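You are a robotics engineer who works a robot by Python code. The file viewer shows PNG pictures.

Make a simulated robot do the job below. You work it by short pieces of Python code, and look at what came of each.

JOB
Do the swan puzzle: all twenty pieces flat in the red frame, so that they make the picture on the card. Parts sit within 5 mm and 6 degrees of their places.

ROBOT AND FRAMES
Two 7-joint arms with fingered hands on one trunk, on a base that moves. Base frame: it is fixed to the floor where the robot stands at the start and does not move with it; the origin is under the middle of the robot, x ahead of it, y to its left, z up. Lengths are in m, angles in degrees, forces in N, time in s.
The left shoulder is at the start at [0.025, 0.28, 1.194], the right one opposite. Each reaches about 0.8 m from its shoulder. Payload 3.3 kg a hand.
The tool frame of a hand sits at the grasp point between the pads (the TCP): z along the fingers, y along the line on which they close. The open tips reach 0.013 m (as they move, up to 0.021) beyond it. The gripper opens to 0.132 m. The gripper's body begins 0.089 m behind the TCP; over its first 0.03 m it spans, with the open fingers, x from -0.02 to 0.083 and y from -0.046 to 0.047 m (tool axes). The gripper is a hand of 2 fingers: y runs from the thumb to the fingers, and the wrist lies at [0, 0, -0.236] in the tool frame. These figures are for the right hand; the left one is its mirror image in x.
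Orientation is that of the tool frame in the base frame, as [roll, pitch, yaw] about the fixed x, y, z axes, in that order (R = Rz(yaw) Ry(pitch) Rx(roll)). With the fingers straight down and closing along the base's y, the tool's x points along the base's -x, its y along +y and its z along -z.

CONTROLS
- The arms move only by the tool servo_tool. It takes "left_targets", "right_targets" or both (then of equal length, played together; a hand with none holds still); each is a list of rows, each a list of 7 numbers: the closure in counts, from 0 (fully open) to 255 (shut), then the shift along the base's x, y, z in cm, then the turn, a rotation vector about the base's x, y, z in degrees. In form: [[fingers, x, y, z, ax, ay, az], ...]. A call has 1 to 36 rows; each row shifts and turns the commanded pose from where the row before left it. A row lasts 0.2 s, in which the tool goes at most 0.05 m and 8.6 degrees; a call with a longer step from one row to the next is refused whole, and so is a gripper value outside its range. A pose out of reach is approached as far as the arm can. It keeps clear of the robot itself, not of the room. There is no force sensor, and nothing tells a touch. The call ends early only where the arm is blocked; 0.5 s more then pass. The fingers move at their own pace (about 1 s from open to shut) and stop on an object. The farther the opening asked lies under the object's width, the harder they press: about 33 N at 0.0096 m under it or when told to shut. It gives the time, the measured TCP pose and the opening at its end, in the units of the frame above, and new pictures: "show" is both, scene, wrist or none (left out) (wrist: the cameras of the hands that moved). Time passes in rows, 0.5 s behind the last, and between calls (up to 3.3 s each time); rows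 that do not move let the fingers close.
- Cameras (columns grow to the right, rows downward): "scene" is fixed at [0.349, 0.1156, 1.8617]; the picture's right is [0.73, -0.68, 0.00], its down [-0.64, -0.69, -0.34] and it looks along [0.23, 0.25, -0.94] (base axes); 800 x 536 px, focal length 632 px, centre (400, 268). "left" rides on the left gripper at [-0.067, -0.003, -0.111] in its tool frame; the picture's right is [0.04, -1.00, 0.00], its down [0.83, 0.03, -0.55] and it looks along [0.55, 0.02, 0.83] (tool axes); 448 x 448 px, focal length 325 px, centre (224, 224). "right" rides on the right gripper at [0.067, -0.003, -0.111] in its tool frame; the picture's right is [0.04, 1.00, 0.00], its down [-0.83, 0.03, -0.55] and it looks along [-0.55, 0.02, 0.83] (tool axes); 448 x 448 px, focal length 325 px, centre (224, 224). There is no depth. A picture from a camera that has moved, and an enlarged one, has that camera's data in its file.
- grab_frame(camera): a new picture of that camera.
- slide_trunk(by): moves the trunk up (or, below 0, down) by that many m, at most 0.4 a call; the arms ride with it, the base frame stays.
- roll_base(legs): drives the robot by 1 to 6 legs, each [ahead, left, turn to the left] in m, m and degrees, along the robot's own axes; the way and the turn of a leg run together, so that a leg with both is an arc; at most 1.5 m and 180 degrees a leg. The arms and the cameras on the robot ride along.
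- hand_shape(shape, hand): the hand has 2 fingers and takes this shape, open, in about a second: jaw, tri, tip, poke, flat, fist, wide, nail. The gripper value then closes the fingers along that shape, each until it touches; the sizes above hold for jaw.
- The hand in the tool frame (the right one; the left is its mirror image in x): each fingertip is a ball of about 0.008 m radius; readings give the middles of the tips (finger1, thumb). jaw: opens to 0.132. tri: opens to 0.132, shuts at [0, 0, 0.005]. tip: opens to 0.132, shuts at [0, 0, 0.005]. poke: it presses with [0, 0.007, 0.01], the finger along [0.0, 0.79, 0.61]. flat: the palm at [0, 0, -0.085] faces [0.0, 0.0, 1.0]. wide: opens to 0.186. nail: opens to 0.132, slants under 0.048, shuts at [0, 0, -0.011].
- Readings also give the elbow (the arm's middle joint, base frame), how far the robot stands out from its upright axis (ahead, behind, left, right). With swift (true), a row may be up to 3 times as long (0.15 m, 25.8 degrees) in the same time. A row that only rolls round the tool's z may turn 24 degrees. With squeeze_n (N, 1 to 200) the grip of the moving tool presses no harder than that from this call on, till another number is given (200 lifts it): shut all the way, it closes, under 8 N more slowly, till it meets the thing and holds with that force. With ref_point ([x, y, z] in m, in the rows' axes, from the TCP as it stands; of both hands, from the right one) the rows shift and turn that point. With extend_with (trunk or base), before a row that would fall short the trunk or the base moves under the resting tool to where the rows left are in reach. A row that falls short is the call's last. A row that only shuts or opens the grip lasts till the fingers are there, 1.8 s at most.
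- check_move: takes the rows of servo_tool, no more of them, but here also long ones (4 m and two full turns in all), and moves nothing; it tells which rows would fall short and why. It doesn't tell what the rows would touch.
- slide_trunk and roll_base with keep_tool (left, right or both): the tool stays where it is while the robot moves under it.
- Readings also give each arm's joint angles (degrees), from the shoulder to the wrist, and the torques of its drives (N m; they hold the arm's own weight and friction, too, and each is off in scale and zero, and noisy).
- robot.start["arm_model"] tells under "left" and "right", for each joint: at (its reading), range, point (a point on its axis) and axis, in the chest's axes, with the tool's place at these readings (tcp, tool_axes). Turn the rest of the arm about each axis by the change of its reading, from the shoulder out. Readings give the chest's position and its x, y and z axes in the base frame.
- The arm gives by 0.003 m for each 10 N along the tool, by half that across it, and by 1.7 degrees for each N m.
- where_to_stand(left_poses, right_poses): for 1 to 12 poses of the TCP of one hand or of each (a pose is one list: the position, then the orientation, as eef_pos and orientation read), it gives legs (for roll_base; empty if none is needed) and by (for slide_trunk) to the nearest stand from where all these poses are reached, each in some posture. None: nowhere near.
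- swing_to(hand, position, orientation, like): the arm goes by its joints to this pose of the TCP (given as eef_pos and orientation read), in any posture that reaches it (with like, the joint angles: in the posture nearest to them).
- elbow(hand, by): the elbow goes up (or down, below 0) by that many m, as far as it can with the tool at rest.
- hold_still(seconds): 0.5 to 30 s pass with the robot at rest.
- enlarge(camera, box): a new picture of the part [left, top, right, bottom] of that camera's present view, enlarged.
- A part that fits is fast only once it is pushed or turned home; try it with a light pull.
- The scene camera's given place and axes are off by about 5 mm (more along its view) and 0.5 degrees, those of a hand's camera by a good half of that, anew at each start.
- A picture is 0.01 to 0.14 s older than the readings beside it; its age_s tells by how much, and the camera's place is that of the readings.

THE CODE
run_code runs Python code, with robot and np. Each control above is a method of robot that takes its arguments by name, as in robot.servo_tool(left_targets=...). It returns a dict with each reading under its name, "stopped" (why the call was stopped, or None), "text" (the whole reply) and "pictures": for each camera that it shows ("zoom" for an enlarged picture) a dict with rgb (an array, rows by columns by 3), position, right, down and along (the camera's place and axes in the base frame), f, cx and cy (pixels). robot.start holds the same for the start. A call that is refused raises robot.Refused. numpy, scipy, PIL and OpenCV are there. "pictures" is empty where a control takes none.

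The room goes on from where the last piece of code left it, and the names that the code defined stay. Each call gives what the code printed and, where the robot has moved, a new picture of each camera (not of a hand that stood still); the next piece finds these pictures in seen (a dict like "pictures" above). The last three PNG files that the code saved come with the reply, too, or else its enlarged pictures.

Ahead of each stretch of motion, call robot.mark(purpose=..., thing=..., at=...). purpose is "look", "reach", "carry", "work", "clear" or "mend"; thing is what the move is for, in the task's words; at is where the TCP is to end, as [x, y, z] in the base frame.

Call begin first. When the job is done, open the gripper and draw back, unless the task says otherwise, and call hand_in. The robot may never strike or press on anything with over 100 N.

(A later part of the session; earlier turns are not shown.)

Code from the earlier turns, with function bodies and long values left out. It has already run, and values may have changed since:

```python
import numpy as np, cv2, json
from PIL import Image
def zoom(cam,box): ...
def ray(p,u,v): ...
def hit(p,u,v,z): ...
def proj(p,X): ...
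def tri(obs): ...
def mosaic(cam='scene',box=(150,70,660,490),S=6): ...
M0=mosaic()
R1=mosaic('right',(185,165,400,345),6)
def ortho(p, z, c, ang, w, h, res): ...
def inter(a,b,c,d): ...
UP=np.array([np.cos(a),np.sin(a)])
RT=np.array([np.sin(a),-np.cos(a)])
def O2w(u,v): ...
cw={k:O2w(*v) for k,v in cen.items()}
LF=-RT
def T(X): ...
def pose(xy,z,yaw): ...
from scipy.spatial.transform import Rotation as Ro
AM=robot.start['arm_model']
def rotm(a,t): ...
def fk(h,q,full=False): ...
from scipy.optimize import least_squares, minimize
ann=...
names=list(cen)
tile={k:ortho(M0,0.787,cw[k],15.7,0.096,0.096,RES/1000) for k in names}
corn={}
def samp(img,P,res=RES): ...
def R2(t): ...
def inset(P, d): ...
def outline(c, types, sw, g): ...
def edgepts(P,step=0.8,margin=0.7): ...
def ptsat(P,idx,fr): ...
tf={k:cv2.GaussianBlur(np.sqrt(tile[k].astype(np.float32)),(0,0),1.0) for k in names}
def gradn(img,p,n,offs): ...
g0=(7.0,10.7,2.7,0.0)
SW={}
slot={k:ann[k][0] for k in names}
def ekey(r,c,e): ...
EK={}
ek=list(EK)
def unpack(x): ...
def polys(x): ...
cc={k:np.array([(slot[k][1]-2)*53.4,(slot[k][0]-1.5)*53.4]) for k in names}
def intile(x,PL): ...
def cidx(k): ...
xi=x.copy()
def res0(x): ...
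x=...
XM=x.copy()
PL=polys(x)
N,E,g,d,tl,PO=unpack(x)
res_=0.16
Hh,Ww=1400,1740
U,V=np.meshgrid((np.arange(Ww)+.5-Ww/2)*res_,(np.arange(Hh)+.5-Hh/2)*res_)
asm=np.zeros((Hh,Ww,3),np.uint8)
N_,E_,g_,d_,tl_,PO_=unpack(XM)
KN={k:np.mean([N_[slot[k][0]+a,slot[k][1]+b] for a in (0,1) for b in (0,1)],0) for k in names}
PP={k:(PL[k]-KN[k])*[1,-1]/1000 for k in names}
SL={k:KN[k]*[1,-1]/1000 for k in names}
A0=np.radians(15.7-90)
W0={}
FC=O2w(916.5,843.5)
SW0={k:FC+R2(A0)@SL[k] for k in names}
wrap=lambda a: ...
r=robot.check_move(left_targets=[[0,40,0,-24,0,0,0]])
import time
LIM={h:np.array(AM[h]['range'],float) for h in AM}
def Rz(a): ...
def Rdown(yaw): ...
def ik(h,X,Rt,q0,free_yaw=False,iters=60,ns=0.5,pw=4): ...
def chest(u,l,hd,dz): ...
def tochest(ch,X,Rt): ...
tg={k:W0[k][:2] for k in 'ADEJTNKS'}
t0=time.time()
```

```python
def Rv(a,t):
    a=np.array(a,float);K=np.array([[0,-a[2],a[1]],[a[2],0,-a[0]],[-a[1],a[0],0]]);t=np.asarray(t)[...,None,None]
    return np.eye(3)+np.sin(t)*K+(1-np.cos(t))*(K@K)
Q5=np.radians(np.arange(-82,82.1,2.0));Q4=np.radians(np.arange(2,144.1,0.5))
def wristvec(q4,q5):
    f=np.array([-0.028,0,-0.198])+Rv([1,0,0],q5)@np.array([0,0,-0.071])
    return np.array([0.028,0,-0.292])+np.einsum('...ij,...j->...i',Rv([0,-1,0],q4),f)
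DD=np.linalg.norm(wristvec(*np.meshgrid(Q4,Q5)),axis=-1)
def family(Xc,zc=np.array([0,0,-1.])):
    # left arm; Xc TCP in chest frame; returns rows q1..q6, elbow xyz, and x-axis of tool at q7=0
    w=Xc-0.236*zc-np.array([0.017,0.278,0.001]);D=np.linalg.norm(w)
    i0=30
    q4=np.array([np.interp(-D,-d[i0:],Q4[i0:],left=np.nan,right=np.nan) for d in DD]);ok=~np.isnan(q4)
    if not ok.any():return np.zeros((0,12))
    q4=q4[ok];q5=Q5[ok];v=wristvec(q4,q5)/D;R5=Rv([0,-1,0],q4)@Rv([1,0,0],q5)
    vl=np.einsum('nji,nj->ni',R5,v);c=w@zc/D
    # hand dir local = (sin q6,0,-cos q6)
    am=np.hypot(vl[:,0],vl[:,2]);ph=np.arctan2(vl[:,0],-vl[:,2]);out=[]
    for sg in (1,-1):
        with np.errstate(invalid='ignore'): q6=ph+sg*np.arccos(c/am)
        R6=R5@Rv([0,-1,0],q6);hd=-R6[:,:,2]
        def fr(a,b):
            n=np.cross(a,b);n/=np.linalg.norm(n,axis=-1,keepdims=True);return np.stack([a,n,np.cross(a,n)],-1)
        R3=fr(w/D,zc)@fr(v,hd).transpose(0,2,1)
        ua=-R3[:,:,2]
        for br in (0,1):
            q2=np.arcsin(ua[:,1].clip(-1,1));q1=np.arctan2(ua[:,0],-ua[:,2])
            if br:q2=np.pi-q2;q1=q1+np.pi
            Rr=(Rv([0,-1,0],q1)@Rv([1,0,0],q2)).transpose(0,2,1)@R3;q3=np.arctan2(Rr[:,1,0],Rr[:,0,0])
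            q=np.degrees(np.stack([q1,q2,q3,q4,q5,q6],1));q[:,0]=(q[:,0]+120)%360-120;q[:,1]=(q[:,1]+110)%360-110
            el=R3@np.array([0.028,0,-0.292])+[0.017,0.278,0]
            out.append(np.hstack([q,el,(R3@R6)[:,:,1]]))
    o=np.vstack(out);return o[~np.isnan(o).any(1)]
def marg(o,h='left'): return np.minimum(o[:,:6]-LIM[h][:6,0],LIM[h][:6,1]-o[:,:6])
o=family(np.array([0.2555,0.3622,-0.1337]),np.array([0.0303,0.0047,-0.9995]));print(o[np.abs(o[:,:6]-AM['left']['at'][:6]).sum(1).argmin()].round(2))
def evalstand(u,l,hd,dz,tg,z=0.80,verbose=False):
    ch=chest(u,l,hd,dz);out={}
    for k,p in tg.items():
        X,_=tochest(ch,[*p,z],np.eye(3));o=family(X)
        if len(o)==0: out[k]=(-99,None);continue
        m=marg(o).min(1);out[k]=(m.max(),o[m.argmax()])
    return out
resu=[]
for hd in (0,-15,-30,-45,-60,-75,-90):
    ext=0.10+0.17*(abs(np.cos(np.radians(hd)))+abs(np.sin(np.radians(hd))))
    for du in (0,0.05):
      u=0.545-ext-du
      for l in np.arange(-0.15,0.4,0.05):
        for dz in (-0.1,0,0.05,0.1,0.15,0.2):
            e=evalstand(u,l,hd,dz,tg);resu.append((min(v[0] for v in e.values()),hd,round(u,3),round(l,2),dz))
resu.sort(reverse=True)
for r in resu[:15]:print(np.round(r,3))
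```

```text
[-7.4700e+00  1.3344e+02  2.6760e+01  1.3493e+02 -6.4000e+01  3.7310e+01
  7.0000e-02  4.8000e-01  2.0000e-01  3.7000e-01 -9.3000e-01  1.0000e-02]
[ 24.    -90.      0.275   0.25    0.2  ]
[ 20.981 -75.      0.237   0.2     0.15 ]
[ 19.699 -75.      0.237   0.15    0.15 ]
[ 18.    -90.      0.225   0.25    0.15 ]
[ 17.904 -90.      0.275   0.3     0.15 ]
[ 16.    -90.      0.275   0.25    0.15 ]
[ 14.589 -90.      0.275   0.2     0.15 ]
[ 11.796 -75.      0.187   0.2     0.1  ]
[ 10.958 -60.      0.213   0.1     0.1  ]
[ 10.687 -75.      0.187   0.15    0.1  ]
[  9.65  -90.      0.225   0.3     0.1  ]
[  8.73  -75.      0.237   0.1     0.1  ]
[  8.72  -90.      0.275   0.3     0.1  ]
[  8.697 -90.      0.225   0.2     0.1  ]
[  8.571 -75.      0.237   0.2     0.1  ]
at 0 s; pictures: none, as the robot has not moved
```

```python
np.set_printoptions(linewidth=200,suppress=True)
tgA={k:W0[k][:2] for k in names};tgA.update({'s'+k:SW0[k] for k in 'KBDLCAPIN'})
for st in ((0.262,0.24,-90,0.18),(0.24,0.18,-75,0.15)):
    print(st)
    e=evalstand(*st,tgA);e2=evalstand(*st,tgA,0.86)
    for k in e: print(k,round(e[k][0]),None if e[k][1] is None else (e[k][1][:6].round(0),e[k][1][6:9].round(2)),round(e2[k][0]),None if e2[k][1] is None else e2[k][1][:6].round(0))
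```

```text
(0.262, 0.24, -90, 0.18)
A 27 (array([-37.,  22., 120.,  29., -44., -58.]), array([-0.15,  0.41, -0.2 ])) 30 [123. 117.  99.  55.  50.   9.]
B 38 (array([ -27.,   64., -109.,   45.,   44.,    9.]), array([-0.06,  0.53, -0.13])) 40 [126. 103. 107.  68.  38.  10.]
C 51 (array([-12.,  78., -96.,  69.,  18.,   8.]), array([-0.  ,  0.56, -0.09])) 19 [ -3.  11. 103.  84.   0. -96.]
D 62 (array([ -1.,  78., -79.,  64., -10.,  14.]), array([ 0.02,  0.56, -0.09])) 54 [-12.  91. -70.  79.  -8.  12.]
E 49 (array([ 33.,  68., -94.,  51., -30.,  16.]), array([ 0.09,  0.54, -0.11])) 48 [ 44.  81. -98.  68. -36.  11.]
F 45 (array([ -21.,   74., -101.,   81.,   32.,   -7.]), array([-0.03,  0.55, -0.1 ])) 40 [ -21.   84. -107.   94.   38.   -9.]
G 50 (array([ -7.,  80., -97.,  89.,  14.,  -9.]), array([ 0.  ,  0.56, -0.07])) 41 [  -5.   92. -100.  103.   16.  -11.]
H 61 (array([ 17.,  78., -85.,  83., -22.,  -5.]), array([ 0.04,  0.56, -0.08])) 38 [-28.  88. -34.  97. -28.  -7.]
I 48 (array([ 41.,  67., -95.,  71., -36.,  -2.]), array([ 0.11,  0.54, -0.11])) 42 [  55.   77. -103.   86.  -42.   -5.]
J 43 (array([ 17.,  26.,  37.,  45., -30., -72.]), array([ 0.11,  0.42, -0.24])) 36 [  64.   62. -111.   61.  -46.    9.]
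K 26 (array([-40.,  11., 121.,  36., -54., -55.]), array([-0.17,  0.36, -0.21])) 25 [122. 122.  92.  61.  56.  -1.]
L 27 (array([ -39.,   49., -108.,   67.,   56.,  -19.]), array([-0.12,  0.48, -0.16])) 24 [124. 123.  91.  84.  58. -14.]
M 24 (array([ -42.,   40., -106.,   71.,   60.,  -27.]), array([-0.15,  0.44, -0.17])) 15 [ -51.   46. -100.   86.   68.  -24.]
N 20 (array([ -46.,   29., -101.,   68.,   62.,  -29.]), array([-0.18,  0.4 , -0.18])) 12 [-54.  34. -98.  83.  72. -27.]
O 24 (array([-42.,  39., -92.,  93.,  58., -37.]), array([-0.15,  0.44, -0.18])) 14 [-51.  42. -90. 106.  70. -35.]
P 46 (array([ 41.,  65., -96.,  89., -38., -18.]), array([ 0.11,  0.53, -0.11])) 39 [  58.   72. -108.  103.  -44.  -19.]
Q 42 (array([  55.,   54., -105.,   73.,  -42.,   -8.]), array([ 0.17,  0.5 , -0.12])) 35 [  67.   61. -112.   88.  -48.   -9.]
R 38 (array([  54.,   47., -105.,   85.,  -46.,  -20.]), array([ 0.19,  0.47, -0.13])) 32 [  67.   52. -112.   99.  -52.  -20.]
S 36 (array([  53.,   39., -111.,   99.,  -48.,  -35.]), array([ 0.21,  0.44, -0.16])) 28 [  65.   40. -116.  113.  -56.  -33.]
T 34 (array([  60.,   28., -112.,   79.,  -50.,  -19.]), array([ 0.25,  0.39, -0.14])) 29 [  73.   31. -118.   94.  -54.  -17.]
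sK 42 (array([ -16.,   73., -100.,  102.,   28.,  -27.]), array([-0.02,  0.55, -0.11])) 29 [ -13.   82. -108.  115.   36.  -29.]
sB 37 (array([-26.,  76., -60., 107.,  -4., -30.]), array([-0.01,  0.56, -0.09])) 23 [  4.  88. -95. 121.   2. -33.]
sD 43 (array([-22.,  65., -29., 101., -40., -32.]), array([-0.01,  0.54, -0.14])) 29 [-37.  69.  -8. 115. -52. -33.]
sL 34 (array([ -13.,   60., -106.,  110.,   40.,  -46.]), array([-0.03,  0.52, -0.16])) 20 [  -7.   63. -123.  124.   62.  -49.]
sC 28 (array([-36.,  59., -44., 116.,  -8., -51.]), array([-0.07,  0.52, -0.15])) 14 [-51.  62. -27. 130. -16. -57.]
sA 34 (array([-18.,  51., -31., 110., -50., -52.]), array([-0.02,  0.49, -0.19])) 19 [ -4.  62. -45. 125. -64. -50.]
sP 33 (array([ -11.,   51., -111.,  111.,   50.,  -54.]), array([-0.03,  0.49, -0.2 ])) 18 [-37.  53. -86. 126.  64. -52.]
sI 26 (array([  7.,  57., -99., 118.,   2., -60.]), array([ 0.03,  0.51, -0.18])) 12 [  29.   59. -127.  132.   10.  -69.]
sN 32 (array([  1.,  50., -58., 112., -50., -57.]), array([ 0.04,  0.49, -0.21])) 18 [ 30.  54. -87. 126. -66. -54.]
(0.24, 0.18, -75, 0.15)
A 36 (array([ -29.,   67., -106.,   38.,   46.,   17.]), array([-0.06,  0.54, -0.12])) 42 [127.  99. 103.  61.  42.  17.]
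B 51 (array([-13.,  79., -96.,  56.,  20.,  21.]), array([-0.  ,  0.56, -0.08])) 40 [  -4.   92. -107.   71.   22.   19.]
C 63 (array([  1.,  84., -81.,  71., -10.,  13.]), array([ 0.02,  0.57, -0.06])) 51 [ 14.  96. -93.  84. -12.  12.]
D 52 (array([ 33.,  76., -92.,  60., -32.,  14.]), array([ 0.07,  0.55, -0.08])) 44 [ 40.  87. -91.  74. -40.  10.]
E 41 (array([ 17.,  32.,  42.,  44., -42., -74.]), array([ 0.1 ,  0.45, -0.22])) 34 [  67.   69. -109.   61.  -50.   11.]
F 45 (array([  -2.,   86., -102.,   86.,   14.,    0.]), array([ 0.01,  0.57, -0.05])) 46 [-11.  98. -95.  98.  16.  -0.]
G 52 (array([ -4.,  87., -78.,  92.,  -8.,  -5.]), array([ 0.02,  0.57, -0.04])) 40 [  29.  100. -105.  104.  -14.   -5.]
H 46 (array([ 42.,  74., -94.,  82., -38.,  -5.]), array([ 0.09,  0.55, -0.08])) 38 [  57.   83. -102.   94.  -46.   -6.]
I 39 (array([  60.,   58., -108.,   70.,  -44.,   -1.]), array([ 0.16,  0.51, -0.1 ])) 32 [  71.   66. -110.   82.  -52.   -3.]
J 40 (array([ 28.,  23.,  23.,  42., -32., -75.]), array([ 0.16,  0.4 , -0.22])) 30 [  74.   48. -114.   54.  -54.   11.]
K 34 (array([132., 113., 100.,  54.,  40.,  12.]), array([-0.09,  0.53, -0.1 ])) 36 [119. 103. 104.  69.  48.   8.]
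L 35 (array([134., 112.,  93.,  79.,  44.,  -7.]), array([-0.08,  0.54, -0.09])) 34 [110. 104. 113.  92.  48.  -6.]
M 27 (array([133., 120.,  88.,  84.,  52., -16.]), array([-0.11,  0.52, -0.12])) 32 [107. 115. 113.  97.  52. -12.]
N 22 (array([ -44.,   49., -103.,   81.,   62.,  -24.]), array([-0.14,  0.48, -0.15])) 21 [114. 126.  99.  96.  62. -17.]
O 27 (array([-39.,  56., -96., 103.,  56., -33.]), array([-0.1 ,  0.51, -0.14])) 26 [112. 121. 112. 117.  56. -28.]
P 38 (array([  58.,   58., -106.,   90.,  -46.,  -16.]), array([ 0.16,  0.51, -0.1 ])) 32 [  74.   63. -115.  103.  -52.  -15.]
Q 35 (array([  66.,   44., -112.,   73.,  -48.,   -6.]), array([ 0.22,  0.46, -0.1 ])) 30 [  77.   49. -115.   86.  -54.   -6.]
R 33 (array([  66.,   38., -114.,   88.,  -50.,  -18.]), array([ 0.24,  0.44, -0.11])) 28 [  77.   42. -117.  101.  -56.  -16.]
S 30 (array([  61.,   33., -115.,  104.,  -54.,  -33.]), array([ 0.24,  0.41, -0.14])) 24 [  75.   32. -123.  118.  -58.  -29.]
T 30 (array([  67.,   20., -116.,   83.,  -54.,  -18.]), array([ 0.27,  0.35, -0.12])) 26 [  78.   21. -119.   96.  -58.  -15.]
sK 37 (array([ -6.,  85., -95., 107.,  12., -22.]), array([ 0.01,  0.57, -0.05])) 24 [134.  83. 118. 120.  20. -23.]
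sB 34 (array([-32.,  79., -37., 110., -24., -28.]), array([-0.  ,  0.56, -0.07])) 21 [  52.   94. -121.  123.  -24.  -28.]
sD 40 (array([ 21.,  71., -72., 104., -44., -27.]), array([ 0.07,  0.55, -0.11])) 28 [ 17.  78. -58. 116. -56. -27.]
sL 26 (array([   6.,   72., -121.,  118.,   32.,  -43.]), array([ 0.02,  0.55, -0.11])) 13 [  12.   79. -133.  131.   44.  -44.]
sC 23 (array([-43.,  57., -20., 121., -34., -52.]), array([-0.08,  0.52, -0.14])) 9 [-49.  46.   7. 135. -74. -54.]
sA 29 (array([ 18.,  60., -71., 115., -54., -46.]), array([ 0.08,  0.52, -0.16])) 15 [ 33.  64. -80. 129. -68. -43.]
sP 24 (array([   1.,   62., -121.,  120.,   46.,  -51.]), array([ 0.  ,  0.53, -0.16])) 10 [  -1.   65. -130.  134.   72.  -51.]
sI 20 (array([-44.,  46., -23., 124., -28., -62.]), array([-0.11,  0.48, -0.17])) 5 [  51.   61. -139.  139.  -12.  -66.]
sN 26 (array([ 32.,  51., -91., 118., -56., -51.]), array([ 0.13,  0.49, -0.17])) 12 [  49.   50. -102.  132.  -72.  -48.]
at 0 s; pictures: none, as the robot has not moved
```

```python
def bestq(ch,p,z):
    X,_=tochest(ch,[*p,z],np.eye(3));o=family(X)
    o=o[(o[:,2]<-10)&(o[:,0]<110)]
    if len(o)==0:return -99,None
    m=marg(o).min(1);return m.max(),o[m.argmax()]
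for hd in (-90,-85):
  for l in (0.22,0.25,0.28):
    for dz in (0.14,0.16,0.18,0.20):
        ch=chest(0.255 if hd==-90 else 0.245,l,hd,dz)
        v=sorted([(round(bestq(ch,p,z)[0]),k,z) for k,p in tgA.items() for z in (0.80,0.84)])
        print(hd,l,dz,v[:4])
```

```text
-90 0.22 0.14 [(8, 'N', 0.84), (8, 'sI', 0.84), (10, 'O', 0.84), (10, 'sC', 0.84)]
-90 0.22 0.16 [(12, 'N', 0.84), (12, 'sI', 0.84), (13, 'A', 0.8), (13, 'G', 0.84)]
-90 0.22 0.18 [(13, 'K', 0.8), (14, 'N', 0.84), (15, 'A', 0.8), (16, 'A', 0.84)]
-90 0.22 0.2 [(-99, 'A', 0.8), (13, 'A', 0.84), (13, 'K', 0.8), (17, 'K', 0.84)]
-90 0.25 0.14 [(7, 'sI', 0.84), (9, 'N', 0.84), (9, 'sC', 0.84), (12, 'M', 0.84)]
-90 0.25 0.16 [(-20, 'D', 0.84), (12, 'N', 0.84), (12, 'sI', 0.84), (14, 'sC', 0.84)]
-90 0.25 0.18 [(15, 'N', 0.84), (17, 'sI', 0.84), (18, 'M', 0.84), (18, 'O', 0.84)]
-90 0.25 0.2 [(18, 'N', 0.84), (20, 'A', 0.8), (20, 'J', 0.8), (22, 'K', 0.8)]
-90 0.28 0.14 [(-6, 'G', 0.8), (-2, 'sK', 0.84), (8, 'sI', 0.84), (10, 'N', 0.84)]
-90 0.28 0.16 [(13, 'N', 0.84), (14, 'sI', 0.84), (15, 'sC', 0.84), (15, 'sP', 0.84)]
-90 0.28 0.18 [(-6, 'G', 0.84), (10, 'J', 0.8), (16, 'N', 0.84), (18, 'sI', 0.84)]
-90 0.28 0.2 [(-99, 'J', 0.8), (19, 'N', 0.84), (23, 'sI', 0.84), (24, 'J', 0.84)]
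-85 0.22 0.14 [(0, 'sK', 0.84), (8, 'sI', 0.84), (10, 'N', 0.84), (10, 'sC', 0.84)]
-85 0.22 0.16 [(12, 'sI', 0.84), (14, 'N', 0.84), (15, 'sB', 0.84), (15, 'sC', 0.84)]
-85 0.22 0.18 [(16, 'N', 0.84), (17, 'sI', 0.84), (19, 'sC', 0.84), (20, 'M', 0.84)]
-85 0.22 0.2 [(17, 'J', 0.8), (20, 'K', 0.8), (20, 'N', 0.84), (21, 'A', 0.8)]
-85 0.25 0.14 [(8, 'sI', 0.84), (11, 'sC', 0.84), (11, 'sP', 0.84), (12, 'N', 0.84)]
-85 0.25 0.16 [(5, 'F', 0.84), (14, 'N', 0.84), (14, 'sI', 0.84), (16, 'sC', 0.84)]
-85 0.25 0.18 [(4, 'J', 0.8), (17, 'G', 0.84), (18, 'N', 0.84), (18, 'sI', 0.84)]
-85 0.25 0.2 [(-99, 'J', 0.8), (20, 'J', 0.84), (20, 'N', 0.84), (21, 'E', 0.8)]
-85 0.28 0.14 [(5, 'J', 0.8), (9, 'sP', 0.84), (10, 'sI', 0.84), (11, 'sL', 0.84)]
-85 0.28 0.16 [(-99, 'J', 0.8), (14, 'sP', 0.84), (15, 'sI', 0.84), (15, 'sL', 0.84)]
-85 0.28 0.18 [(-99, 'J', 0.8), (5, 'J', 0.84), (18, 'N', 0.84), (18, 'sP', 0.84)]
-85 0.28 0.2 [(-99, 'E', 0.8), (-99, 'J', 0.8), (-99, 'J', 0.84), (22, 'N', 0.84)]
at 0 s; pictures: none, as the robot has not moved
```

```python
ch=chest(0.255,0.25,-90,0.19)
for k,p in tgA.items():
    m,o=bestq(ch,p,0.81)
    x0=ch[1]@o[9:12];print(k,round(m),o[:6].round(0),'gamma at q7=0',round((np.degrees(np.arctan2(x0[1],x0[0]))+180-15.7)%360))
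goal=0.255*UP+0.25*LF;th=np.radians(-74.3)
V=np.array([[np.sin(th),-(1-np.cos(th))],[1-np.cos(th),np.sin(th)]])/th
leg=np.linalg.solve(V,goal);print(goal,leg)
robot.mark(purpose='reach',thing='puzzle piece (bottom left corner)',at=[float(W0['P'][0]),float(W0['P'][1]),0.80])
r=robot.slide_trunk(by=0.19);print(r['text'])
r=robot.roll_base(legs=[[float(leg[0]),float(leg[1]),-74.3]]);print(r['text'])
last=r
```

```text
A 21 [-45.  49. -91.  25.  48.  16.] gamma at q7=0 72
B 40 [ -26.   65. -107.   45.   42.   11.] gamma at q7=0 71
C 51 [-10.  78. -96.  67.  16.  10.] gamma at q7=0 86
D 59 [  7.  77. -87.  61. -10.  16.] gamma at q7=0 93
E 44 [  38.   66. -103.   46.  -28.   20.] gamma at q7=0 95
F 46 [ -20.   75. -100.   81.   30.   -6.] gamma at q7=0 90
G 52 [-14.  81. -86.  89.  10.  -7.] gamma at q7=0 92
H 60 [ 18.  77. -84.  80. -24.  -3.] gamma at q7=0 90
I 48 [ 44.  66. -98.  68. -36.   0.] gamma at q7=0 86
J 31 [  54.   47. -116.   34.  -36.   23.] gamma at q7=0 85
K 25 [ -39.   46. -122.   35.   58.  -11.] gamma at q7=0 66
L 28 [ -36.   51. -111.   69.   56.  -20.] gamma at q7=0 96
M 24 [ -40.   42. -108.   73.   60.  -28.] gamma at q7=0 108
N 21 [ -45.   32. -102.   72.   62.  -30.] gamma at q7=0 118
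O 26 [-39.  41. -94.  94.  58. -38.] gamma at q7=0 131
P 46 [ 44.  64. -99.  87. -38. -16.] gamma at q7=0 73
Q 40 [  56.   52. -107.   70.  -42.   -5.] gamma at q7=0 72
R 38 [  55.   46. -105.   83.  -46.  -18.] gamma at q7=0 58
S 36 [  53.   39. -110.   98.  -48.  -33.] gamma at q7=0 39
T 34 [  61.   28. -111.   76.  -50.  -17.] gamma at q7=0 43
sK 42 [ -12.   74. -102.  102.   26.  -26.] gamma at q7=0 99
sB 38 [-22.  77. -62. 106.  -6. -28.] gamma at q7=0 93
sD 44 [-13.  68. -40. 100. -38. -29.] gamma at q7=0 89
sL 33 [  -7.   61. -111.  111.   38.  -46.] gamma at q7=0 108
sC 28 [-33.  60. -44. 116. -12. -50.] gamma at q7=0 102
sA 35 [ -9.  55. -42. 109. -48. -48.] gamma at q7=0 79
sP 32 [ -10.   53. -109.  112.   46.  -54.] gamma at q7=0 117
sI 27 [-30.  51. -48. 117.  -8. -60.] gamma at q7=0 108
sN 33 [  6.  51. -63. 111. -50. -54.] gamma at q7=0 65
[0.17783628 0.30967605] [-0.04860353  0.38031925]
time_s: 2.9
left_eef_pos: [0.2626, 0.3668, 1.2395]
left_orientation: [-179.9, -0.2, 179.9]
left_grip_width: 0.1319
left_shape: jaw
left_fingertips: [[-0.0004, 0.0743, 0.0048], [0.0, -0.0749, 0.0053]]
left_joint angles: [-6.8, 138.9, 19.4, 133.9, -55.9, 37.5, -112.4]
left_joint torques: [5.17, 5.31, 3.71, -3.32, -0.01, 0.07, 0.03]
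left_elbow: [0.074, 0.4649, 1.6029]
right_eef_pos: [0.2801, 0.0532, 1.3941]
right_orientation: [-179.8, -0.1, 180.0]
right_grip_width: 0.1319
right_shape: jaw
right_fingertips: [[-0.0001, 0.0739, 0.0053], [0.0001, -0.0742, 0.0047]]
right_joint angles: [164.2, -19.5, -130.9, 71.8, 1.6, 83.3, 143.5]
right_joint torques: [7.62, 9.21, 0.19, -5.91, -0.22, -0.07, 0.08]
right_elbow: [0.1134, -0.1633, 1.6343]
trunk travel left (down, up): [-0.665, 0.096]
robot x, y, heading: [-0.0004, -0.0048, 0.1]
stands out: [0.354, 0.28, 0.541, 0.344]
chest position: [0.0046, 0.0031, 1.3824]
chest axes: [[1.0, 0.0, -0.0038], [0.0, 1.0, -0.0021], [0.0038, 0.0021, 1.0]]
time_s: 6.6
left_eef_pos: [0.5989, 0.154, 1.2403]
left_orientation: [-179.9, -0.1, 105.5]
left_grip_width: 0.1319
left_shape: jaw
left_fingertips: [[-0.0004, 0.0743, 0.0048], [0.0, -0.0749, 0.0053]]
left_joint angles: [-6.6, 139.0, 19.5, 134.0, -56.0, 37.7, -112.3]
left_joint torques: [5.15, 4.39, 3.09, -3.68, -0.04, -0.11, -0.01]
left_elbow: [0.6432, 0.366, 1.6032]
right_eef_pos: [0.302, 0.053, 1.3939]
right_orientation: [-180.0, -0.1, 105.6]
right_grip_width: 0.1319
right_shape: jaw
right_fingertips: [[-0.0001, 0.0739, 0.0053], [0.0001, -0.0742, 0.0047]]
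right_joint angles: [164.4, -19.3, -130.9, 72.0, 1.7, 83.2, 143.5]
right_joint torques: [6.65, 8.16, 0.21, -5.8, -0.3, -0.06, 0.08]
right_elbow: [0.0471, 0.1585, 1.6384]
trunk travel left (down, up): [-0.664, 0.097]
robot x, y, heading: [0.1769, 0.3098, -74.3]
stands out: [0.353, 0.28, 0.539, 0.344]
chest position: [0.1787, 0.3062, 1.3828]
chest axes: [[0.2686, -0.9633, -0.0035], [0.9633, 0.2686, -0.0015], [0.0024, -0.003, 1.0]]
cut short: leg 1
at 7 s; pictures: scene, right, left
```

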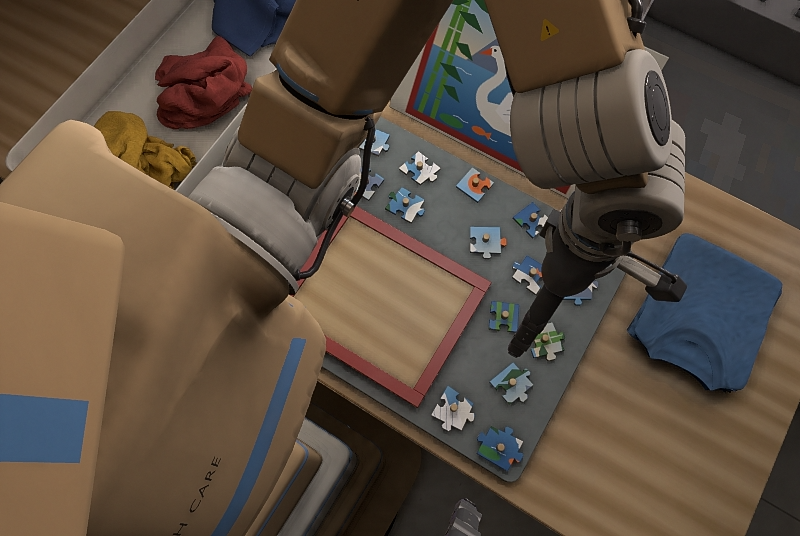

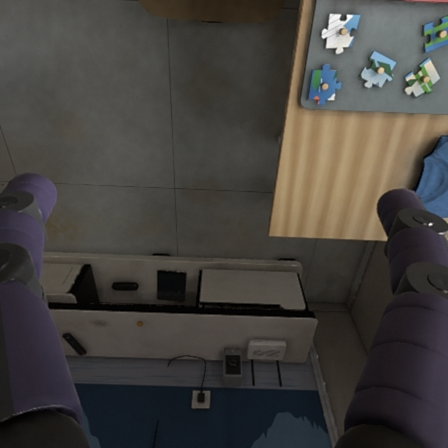

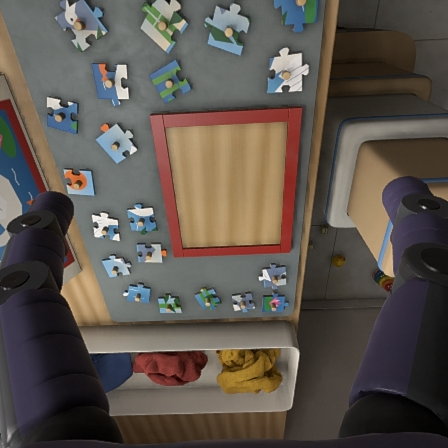

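```python
print(last['stopped'],[k for k in last.keys()])
L1=mosaic('left',(40,0,340,330),6)
print({a:b for a,b in L1.items() if a!='rgb'})
Image.fromarray(L1['rgb']).save('L1.png')
a=mosaic('left',(290,0,448,260),4);Image.fromarray(a['rgb']).save('L1b.png')
```

```text
None ['stopped', 'text', 'time_s', 'left_eef_pos', 'left_orientation', 'left_grip_width', 'left_shape', 'left_fingertips', 'left_joint angles', 'left_joint torques', 'left_elbow', 'right_eef_pos', 'right_orientation', 'right_grip_width', 'right_shape', 'right_fingertips', 'right_joint angles', 'right_joint torques', 'right_elbow', 'trunk travel left (down, up)', 'robot x, y, heading', 'stands out', 'chest position', 'chest axes', 'cut short', 'pictures']
{'position': array([0.6146, 0.0888, 1.3518]), 'right': array([-0.9739, -0.227 , -0.0003]), 'down': array([-0.1891,  0.8104,  0.5546]), 'along': array([-0.1256,  0.5402, -0.8322]), 'f': 1950.6000000000001, 'cx': 1104.0, 'cy': 1344.0, 'age_s': 0.02}
at 7 s; pictures: L1.png, L1b.png
```

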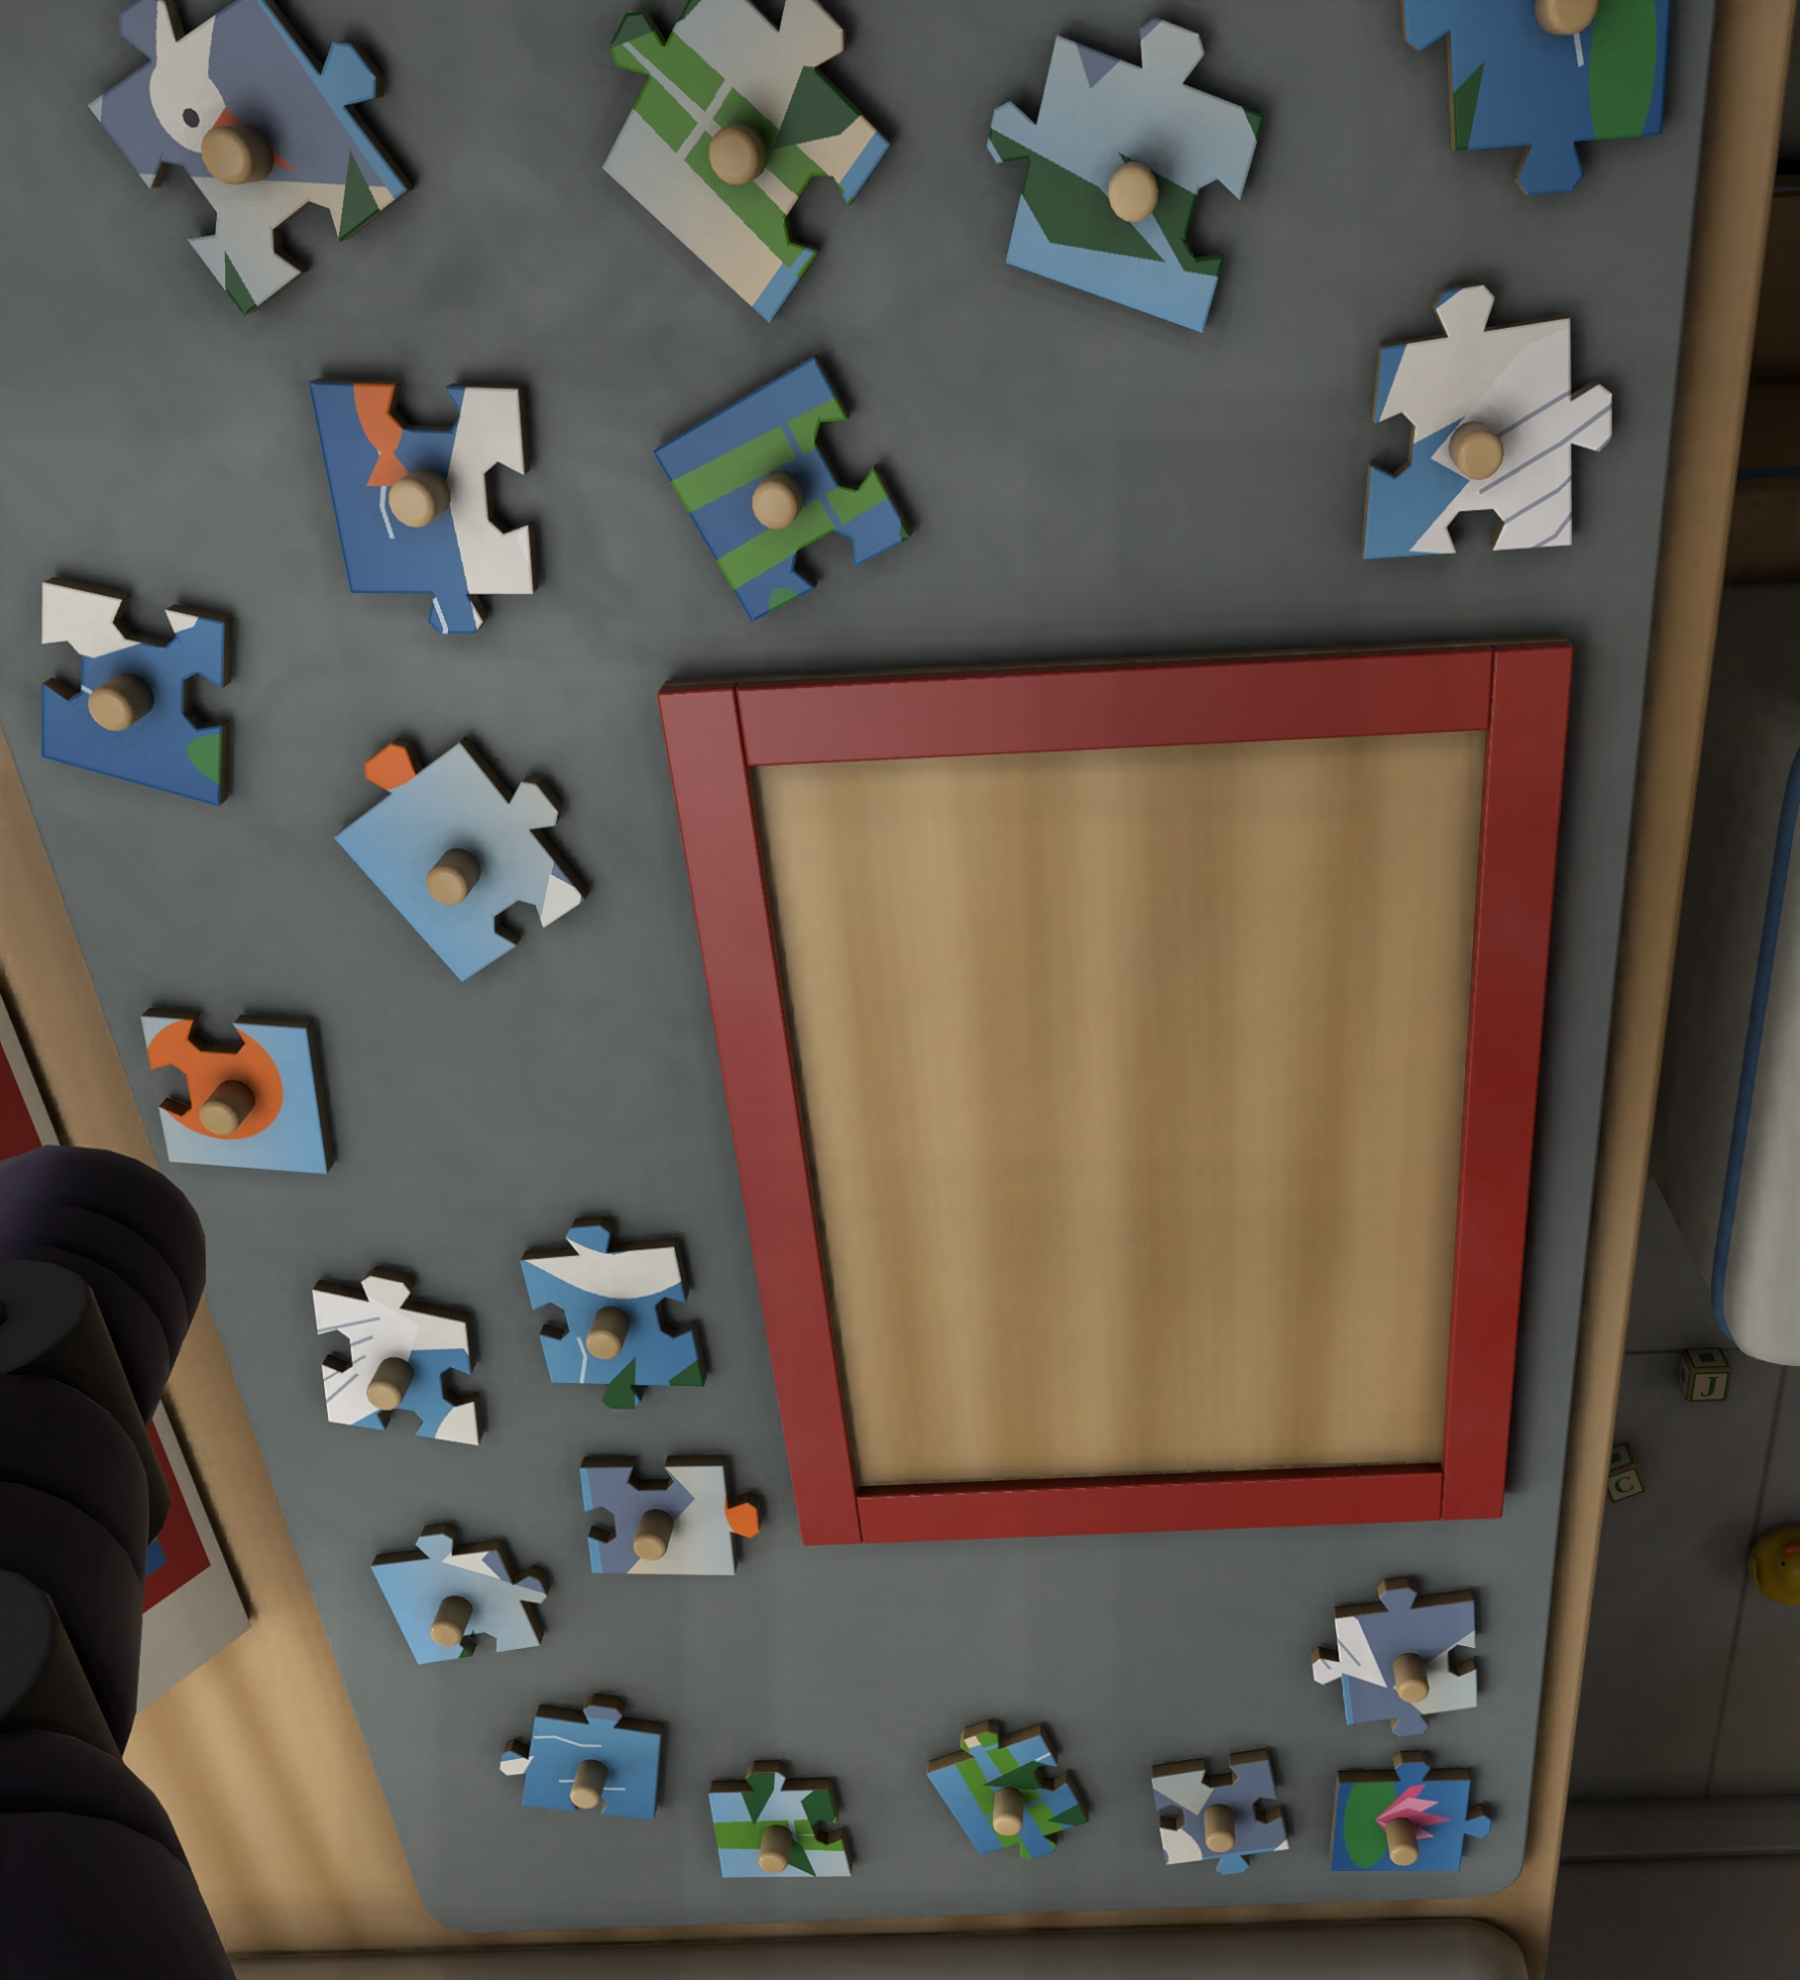

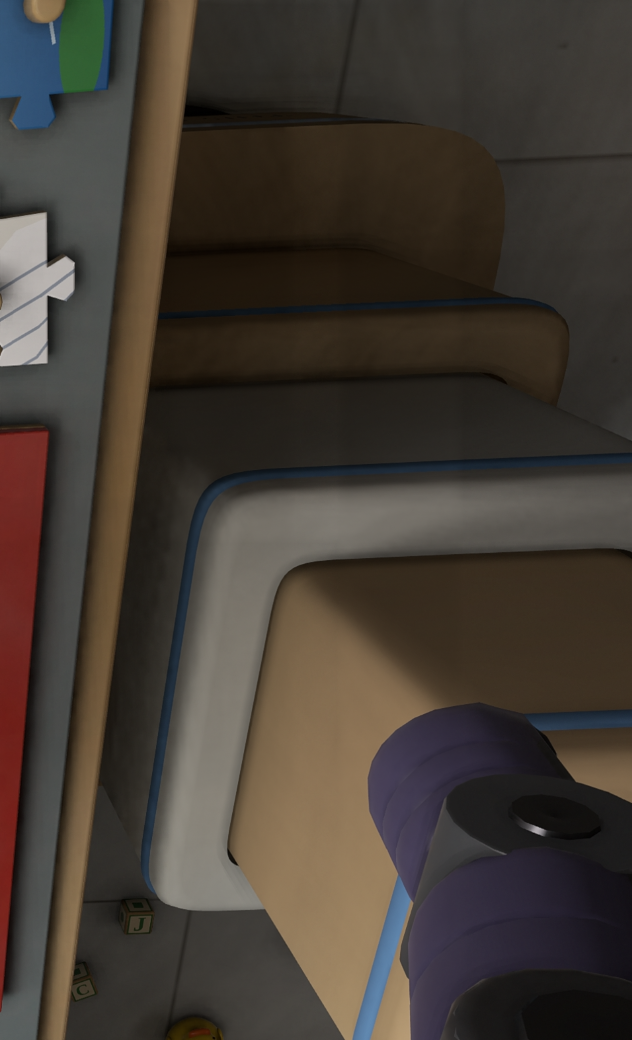

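```python
print(last['cut short'])
import os,glob
# ---- map frame M: origin frame centre, x picture right, y picture up, z=0 top of pieces on the mat
def T4(R,p): 
    T=np.eye(4);T[:3,:3]=R;T[:3,3]=p;return T
inv=np.linalg.inv
def P4(x,y,z,a): return T4(Rz(np.degrees(a)),[x,y,z])
def ap(T,X): return X@T[:3,:3].T+T[:3,3]
def dT(v): return T4(Ro.from_rotvec(v[3:6]).as_matrix(),v[:3])
def yawof(T): return np.arctan2(T[1,0],T[0,0])
BM=P4(*FC,0.787,A0)
def camT(p):
    U,_,Vt=np.linalg.svd(np.stack([p['right'],p['down'],p['along']],1));return T4(U@Vt,p['position'])
def mkview(p,T=None):
    g=cv2.GaussianBlur(np.sqrt(p['rgb'].astype(np.float32)),(0,0),0.9)
    return dict(rgb=p['rgb'],g=g,f=p['f'],cx=p['cx'],cy=p['cy'],B=camT(p),T=inv(BM)@camT(p) if T is None else T,mask=None)
def pj(v,X,T=None):
    c=ap(inv(v['T'] if T is None else T),X);return np.stack([v['cx']+v['f']*c[...,0]/c[...,2],v['cy']+v['f']*c[...,1]/c[...,2]],-1)
def rs(img,uv):
    sh=uv.shape[:-1];uv=(uv-0.5).astype(np.float32).reshape(-1,1,2)
    o=np.concatenate([cv2.remap(img,uv[i:i+30000,:,0],uv[i:i+30000,:,1],cv2.INTER_LINEAR) for i in range(0,max(1,len(uv)),30000)])
    return o.reshape(*sh,-1)
# textures (piece-local, 0.16 mm/px)
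def tex(k,P): return rs(asm,(P[...,:2]+SL[k])*[1,-1]*1000/0.16+[870,700])
EP={}
for k in names:
    P=PP[k]*1000*[1,-1];idx,fr=edgepts(P,0.9,0.9);p,n=ptsat(P,idx,fr);p=p*[1,-1]/1000;n=n*[1,-1]
    c=np.sqrt(tex(k,p[:,None]-n[:,None]*np.array([.55,.8,1.1,1.5])[None,:,None]*1e-3).astype(np.float32))
    ok=np.ptp(c,axis=1).max(1)<1.0
    EP[k]=(np.c_[p,np.zeros(len(p))][ok],np.c_[n,np.zeros(len(p))][ok],idx[ok])
TP={k:inv(BM)@P4(*W0[k][:2],0.787,W0[k][2]) for k in names}
KH=0.016;KR=0.0062
def knob_occ(C,X,Ts):
    bad=np.zeros(len(X),bool)
    for Tk in Ts:
        Ti=inv(Tk);c=ap(Ti,C);x=ap(Ti,X)
        for z in np.linspace(0,KH+0.001,6):
            t=(z-x[:,2])/(c[2]-x[:,2]);q=x[:,:2]+(c[:2]-x[:,:2])*t[:,None]
            bad|=(t>-0.01)&(np.hypot(*q.T)<KR+0.0015)
    return bad
def find(v,X,Nn,rg,ok=None,thr=0.35,first=False):
    # returns image points of the edge along the (3D) normal, within +-rg m
    offs=np.linspace(-rg,rg,max(15,int(2*rg/0.00004)|1) if rg<0.0015 else 81)
    u0=pj(v,X);du=(pj(v,X+Nn*1e-4)-u0)/1e-4;L=np.linalg.norm(du,axis=1,keepdims=True)
    U=u0[:,None]+du[:,None]*offs[None,:,None];e=(du/L)[:,None]*1.0
    G=np.linalg.norm(rs(v['g'],U+e)-rs(v['g'],U-e),axis=-1)
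    if first:
        pk=np.zeros_like(G,bool);pk[:,1:-1]=(G[:,1:-1]>=G[:,:-2])&(G[:,1:-1]>=G[:,2:])&(G[:,1:-1]>np.maximum(thr,0.5*G.max(1,keepdims=True)))
        j=pk.argmax(1)
    else: j=G.argmax(1)
    h,w=v['g'].shape[:2];i=np.arange(len(X))
    good=(j>0)&(j<len(offs)-1)&(G[i,j]>thr)&(U[...,0].min(1)>3)&(U[...,0].max(1)<w-3)&(U[...,1].min(1)>3)&(U[...,1].max(1)<h-3)
    good&=ap(inv(v['T']),X)[:,2]>0.02
    if v['mask'] is not None: good&=rs(v['mask'],U[:,::7])[...,0].max(1)==0
    if ok is not None: good&=ok
    return U[i,j],good
def backp(v,T,U,Tobj):
    # intersect pixel rays with the object's z=0 plane, in object coordinates
    A=inv(Tobj)@T;d=np.c_[(U[:,0]-v['cx'])/v['f'],(U[:,1]-v['cy'])/v['f'],np.ones(len(U))]@A[:3,:3].T
    return A[:3,3]+d*(-A[2,3]/d[:,2])[:,None]
def rectpts(w,h,sg):
    P=np.array([[-w,-h],[w,-h],[w,h],[-w,h]])*500;idx,fr=edgepts(P,2.0,3);p,n=ptsat(P,idx,fr)
    return np.c_[p/1000,np.zeros(len(p))],np.c_[n*sg,np.zeros(len(p))],idx
FR=dict(w=0.2676,h=0.214,b=0.022,z=0.001)
def framepts(FR):
    a=rectpts(FR['w'],FR['h'],-1);b=rectpts(FR['w']+2*FR['b'],FR['h']+2*FR['b'],1)
    return np.vstack([a[0],b[0]]),np.vstack([a[1],b[1]]),np.r_[a[2],b[2]+4]
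def draw(v,objs,scale=1,frame=True):
    im=v['rgb'].copy()
    L=[(ap(Tk,np.c_[PP[k],np.zeros(len(PP[k]))]),(255,255,0)) for k,Tk in objs.items()]
    if frame:
        for e in (0,2*FR['b']):
            P=np.array([[-1,-1],[1,-1],[1,1],[-1,1],[-1,-1]])*[(FR['w']+e)/2,(FR['h']+e)/2]
            P=np.vstack([np.linspace(P[i],P[i+1],20) for i in range(4)]);L.append((np.c_[P,np.full(len(P),FR['z'])],(0,255,255)))
    for X,col in L:
        ok=ap(inv(v['T']),X)[:,2]>0.03;u=((pj(v,X)-0.5)*16).clip(-1e6,1e6).round().astype(int)
        for i in range(len(X)):
            if ok[i] and ok[i-1]: cv2.line(im,tuple(map(int,u[i-1])),tuple(map(int,u[i])),col,1,cv2.LINE_AA,4)
    return im
def orth(v,Tobj,w,h,res,img=None):
    nw,nh=int(round(w/res)),int(round(h/res))
    U,V=np.meshgrid((np.arange(nw)+.5-nw/2)*res,-(np.arange(nh)+.5-nh/2)*res)
    X=ap(Tobj,np.stack([U,V,0*U],-1));uv=(pj(v,X)-0.5).astype(np.float32)
    uv[ap(inv(v['T']),X)[...,2]<0.02]=-10
    return cv2.remap(v['rgb'] if img is None else img,uv[...,0],uv[...,1],cv2.INTER_LINEAR)
vS=mkview(M0);vR=mkview(R1);vL=mkview(L1)
# rough PnP from hand-picked frame corners / piece corners
def pnp(v,X,U):
    f=lambda d:(pj(v,X,v['T']@dT(d))-U).ravel()
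    r=least_squares(f,np.zeros(6));v['T']=v['T']@dT(r.x);return r.x,np.abs(r.fun).max()
def cor(k,i): return ap(TP[k],np.r_[PP[k][cidx(k)[i]],0])
fo=lambda a,b:np.array([a*(FR['w']/2+FR['b']),b*(FR['h']/2+FR['b']),FR['z']])
print(pnp(vL,np.array([fo(1,1),fo(1,-1),fo(-1,1),fo(-1,-1),cor('R',0),cor('D',1),cor('N',2),cor('K',0)]),np.array([(659,692),(1573,645),(804,1545),(1502,1517),(1203,332),(327,1173),(1331,1871),(722,1877)])))
print(pnp(vR,np.array([fo(1,1),fo(1,-1),cor('S',1),cor('T',1),cor('H',1),cor('R',1),cor('E',3)]),np.array([(761,720),(683,98),(621,273),(141,327),(879,883),(434,540),(822,1018)])))
Image.fromarray(draw(vL,TP)).save('a.png');Image.fromarray(draw(vR,TP)).save('b.png')
```

```text
leg 1
(array([-0.00874129, -0.00265907,  0.00100875, -0.00085121, -0.00047054,  0.00240159]), np.float64(4.987898179440208))
(array([ 0.00803581, -0.00565185,  0.00549306, -0.00850408, -0.01054976, -0.00396896]), np.float64(2.303937704951295))
at 7 s; pictures: a.png, b.png
```

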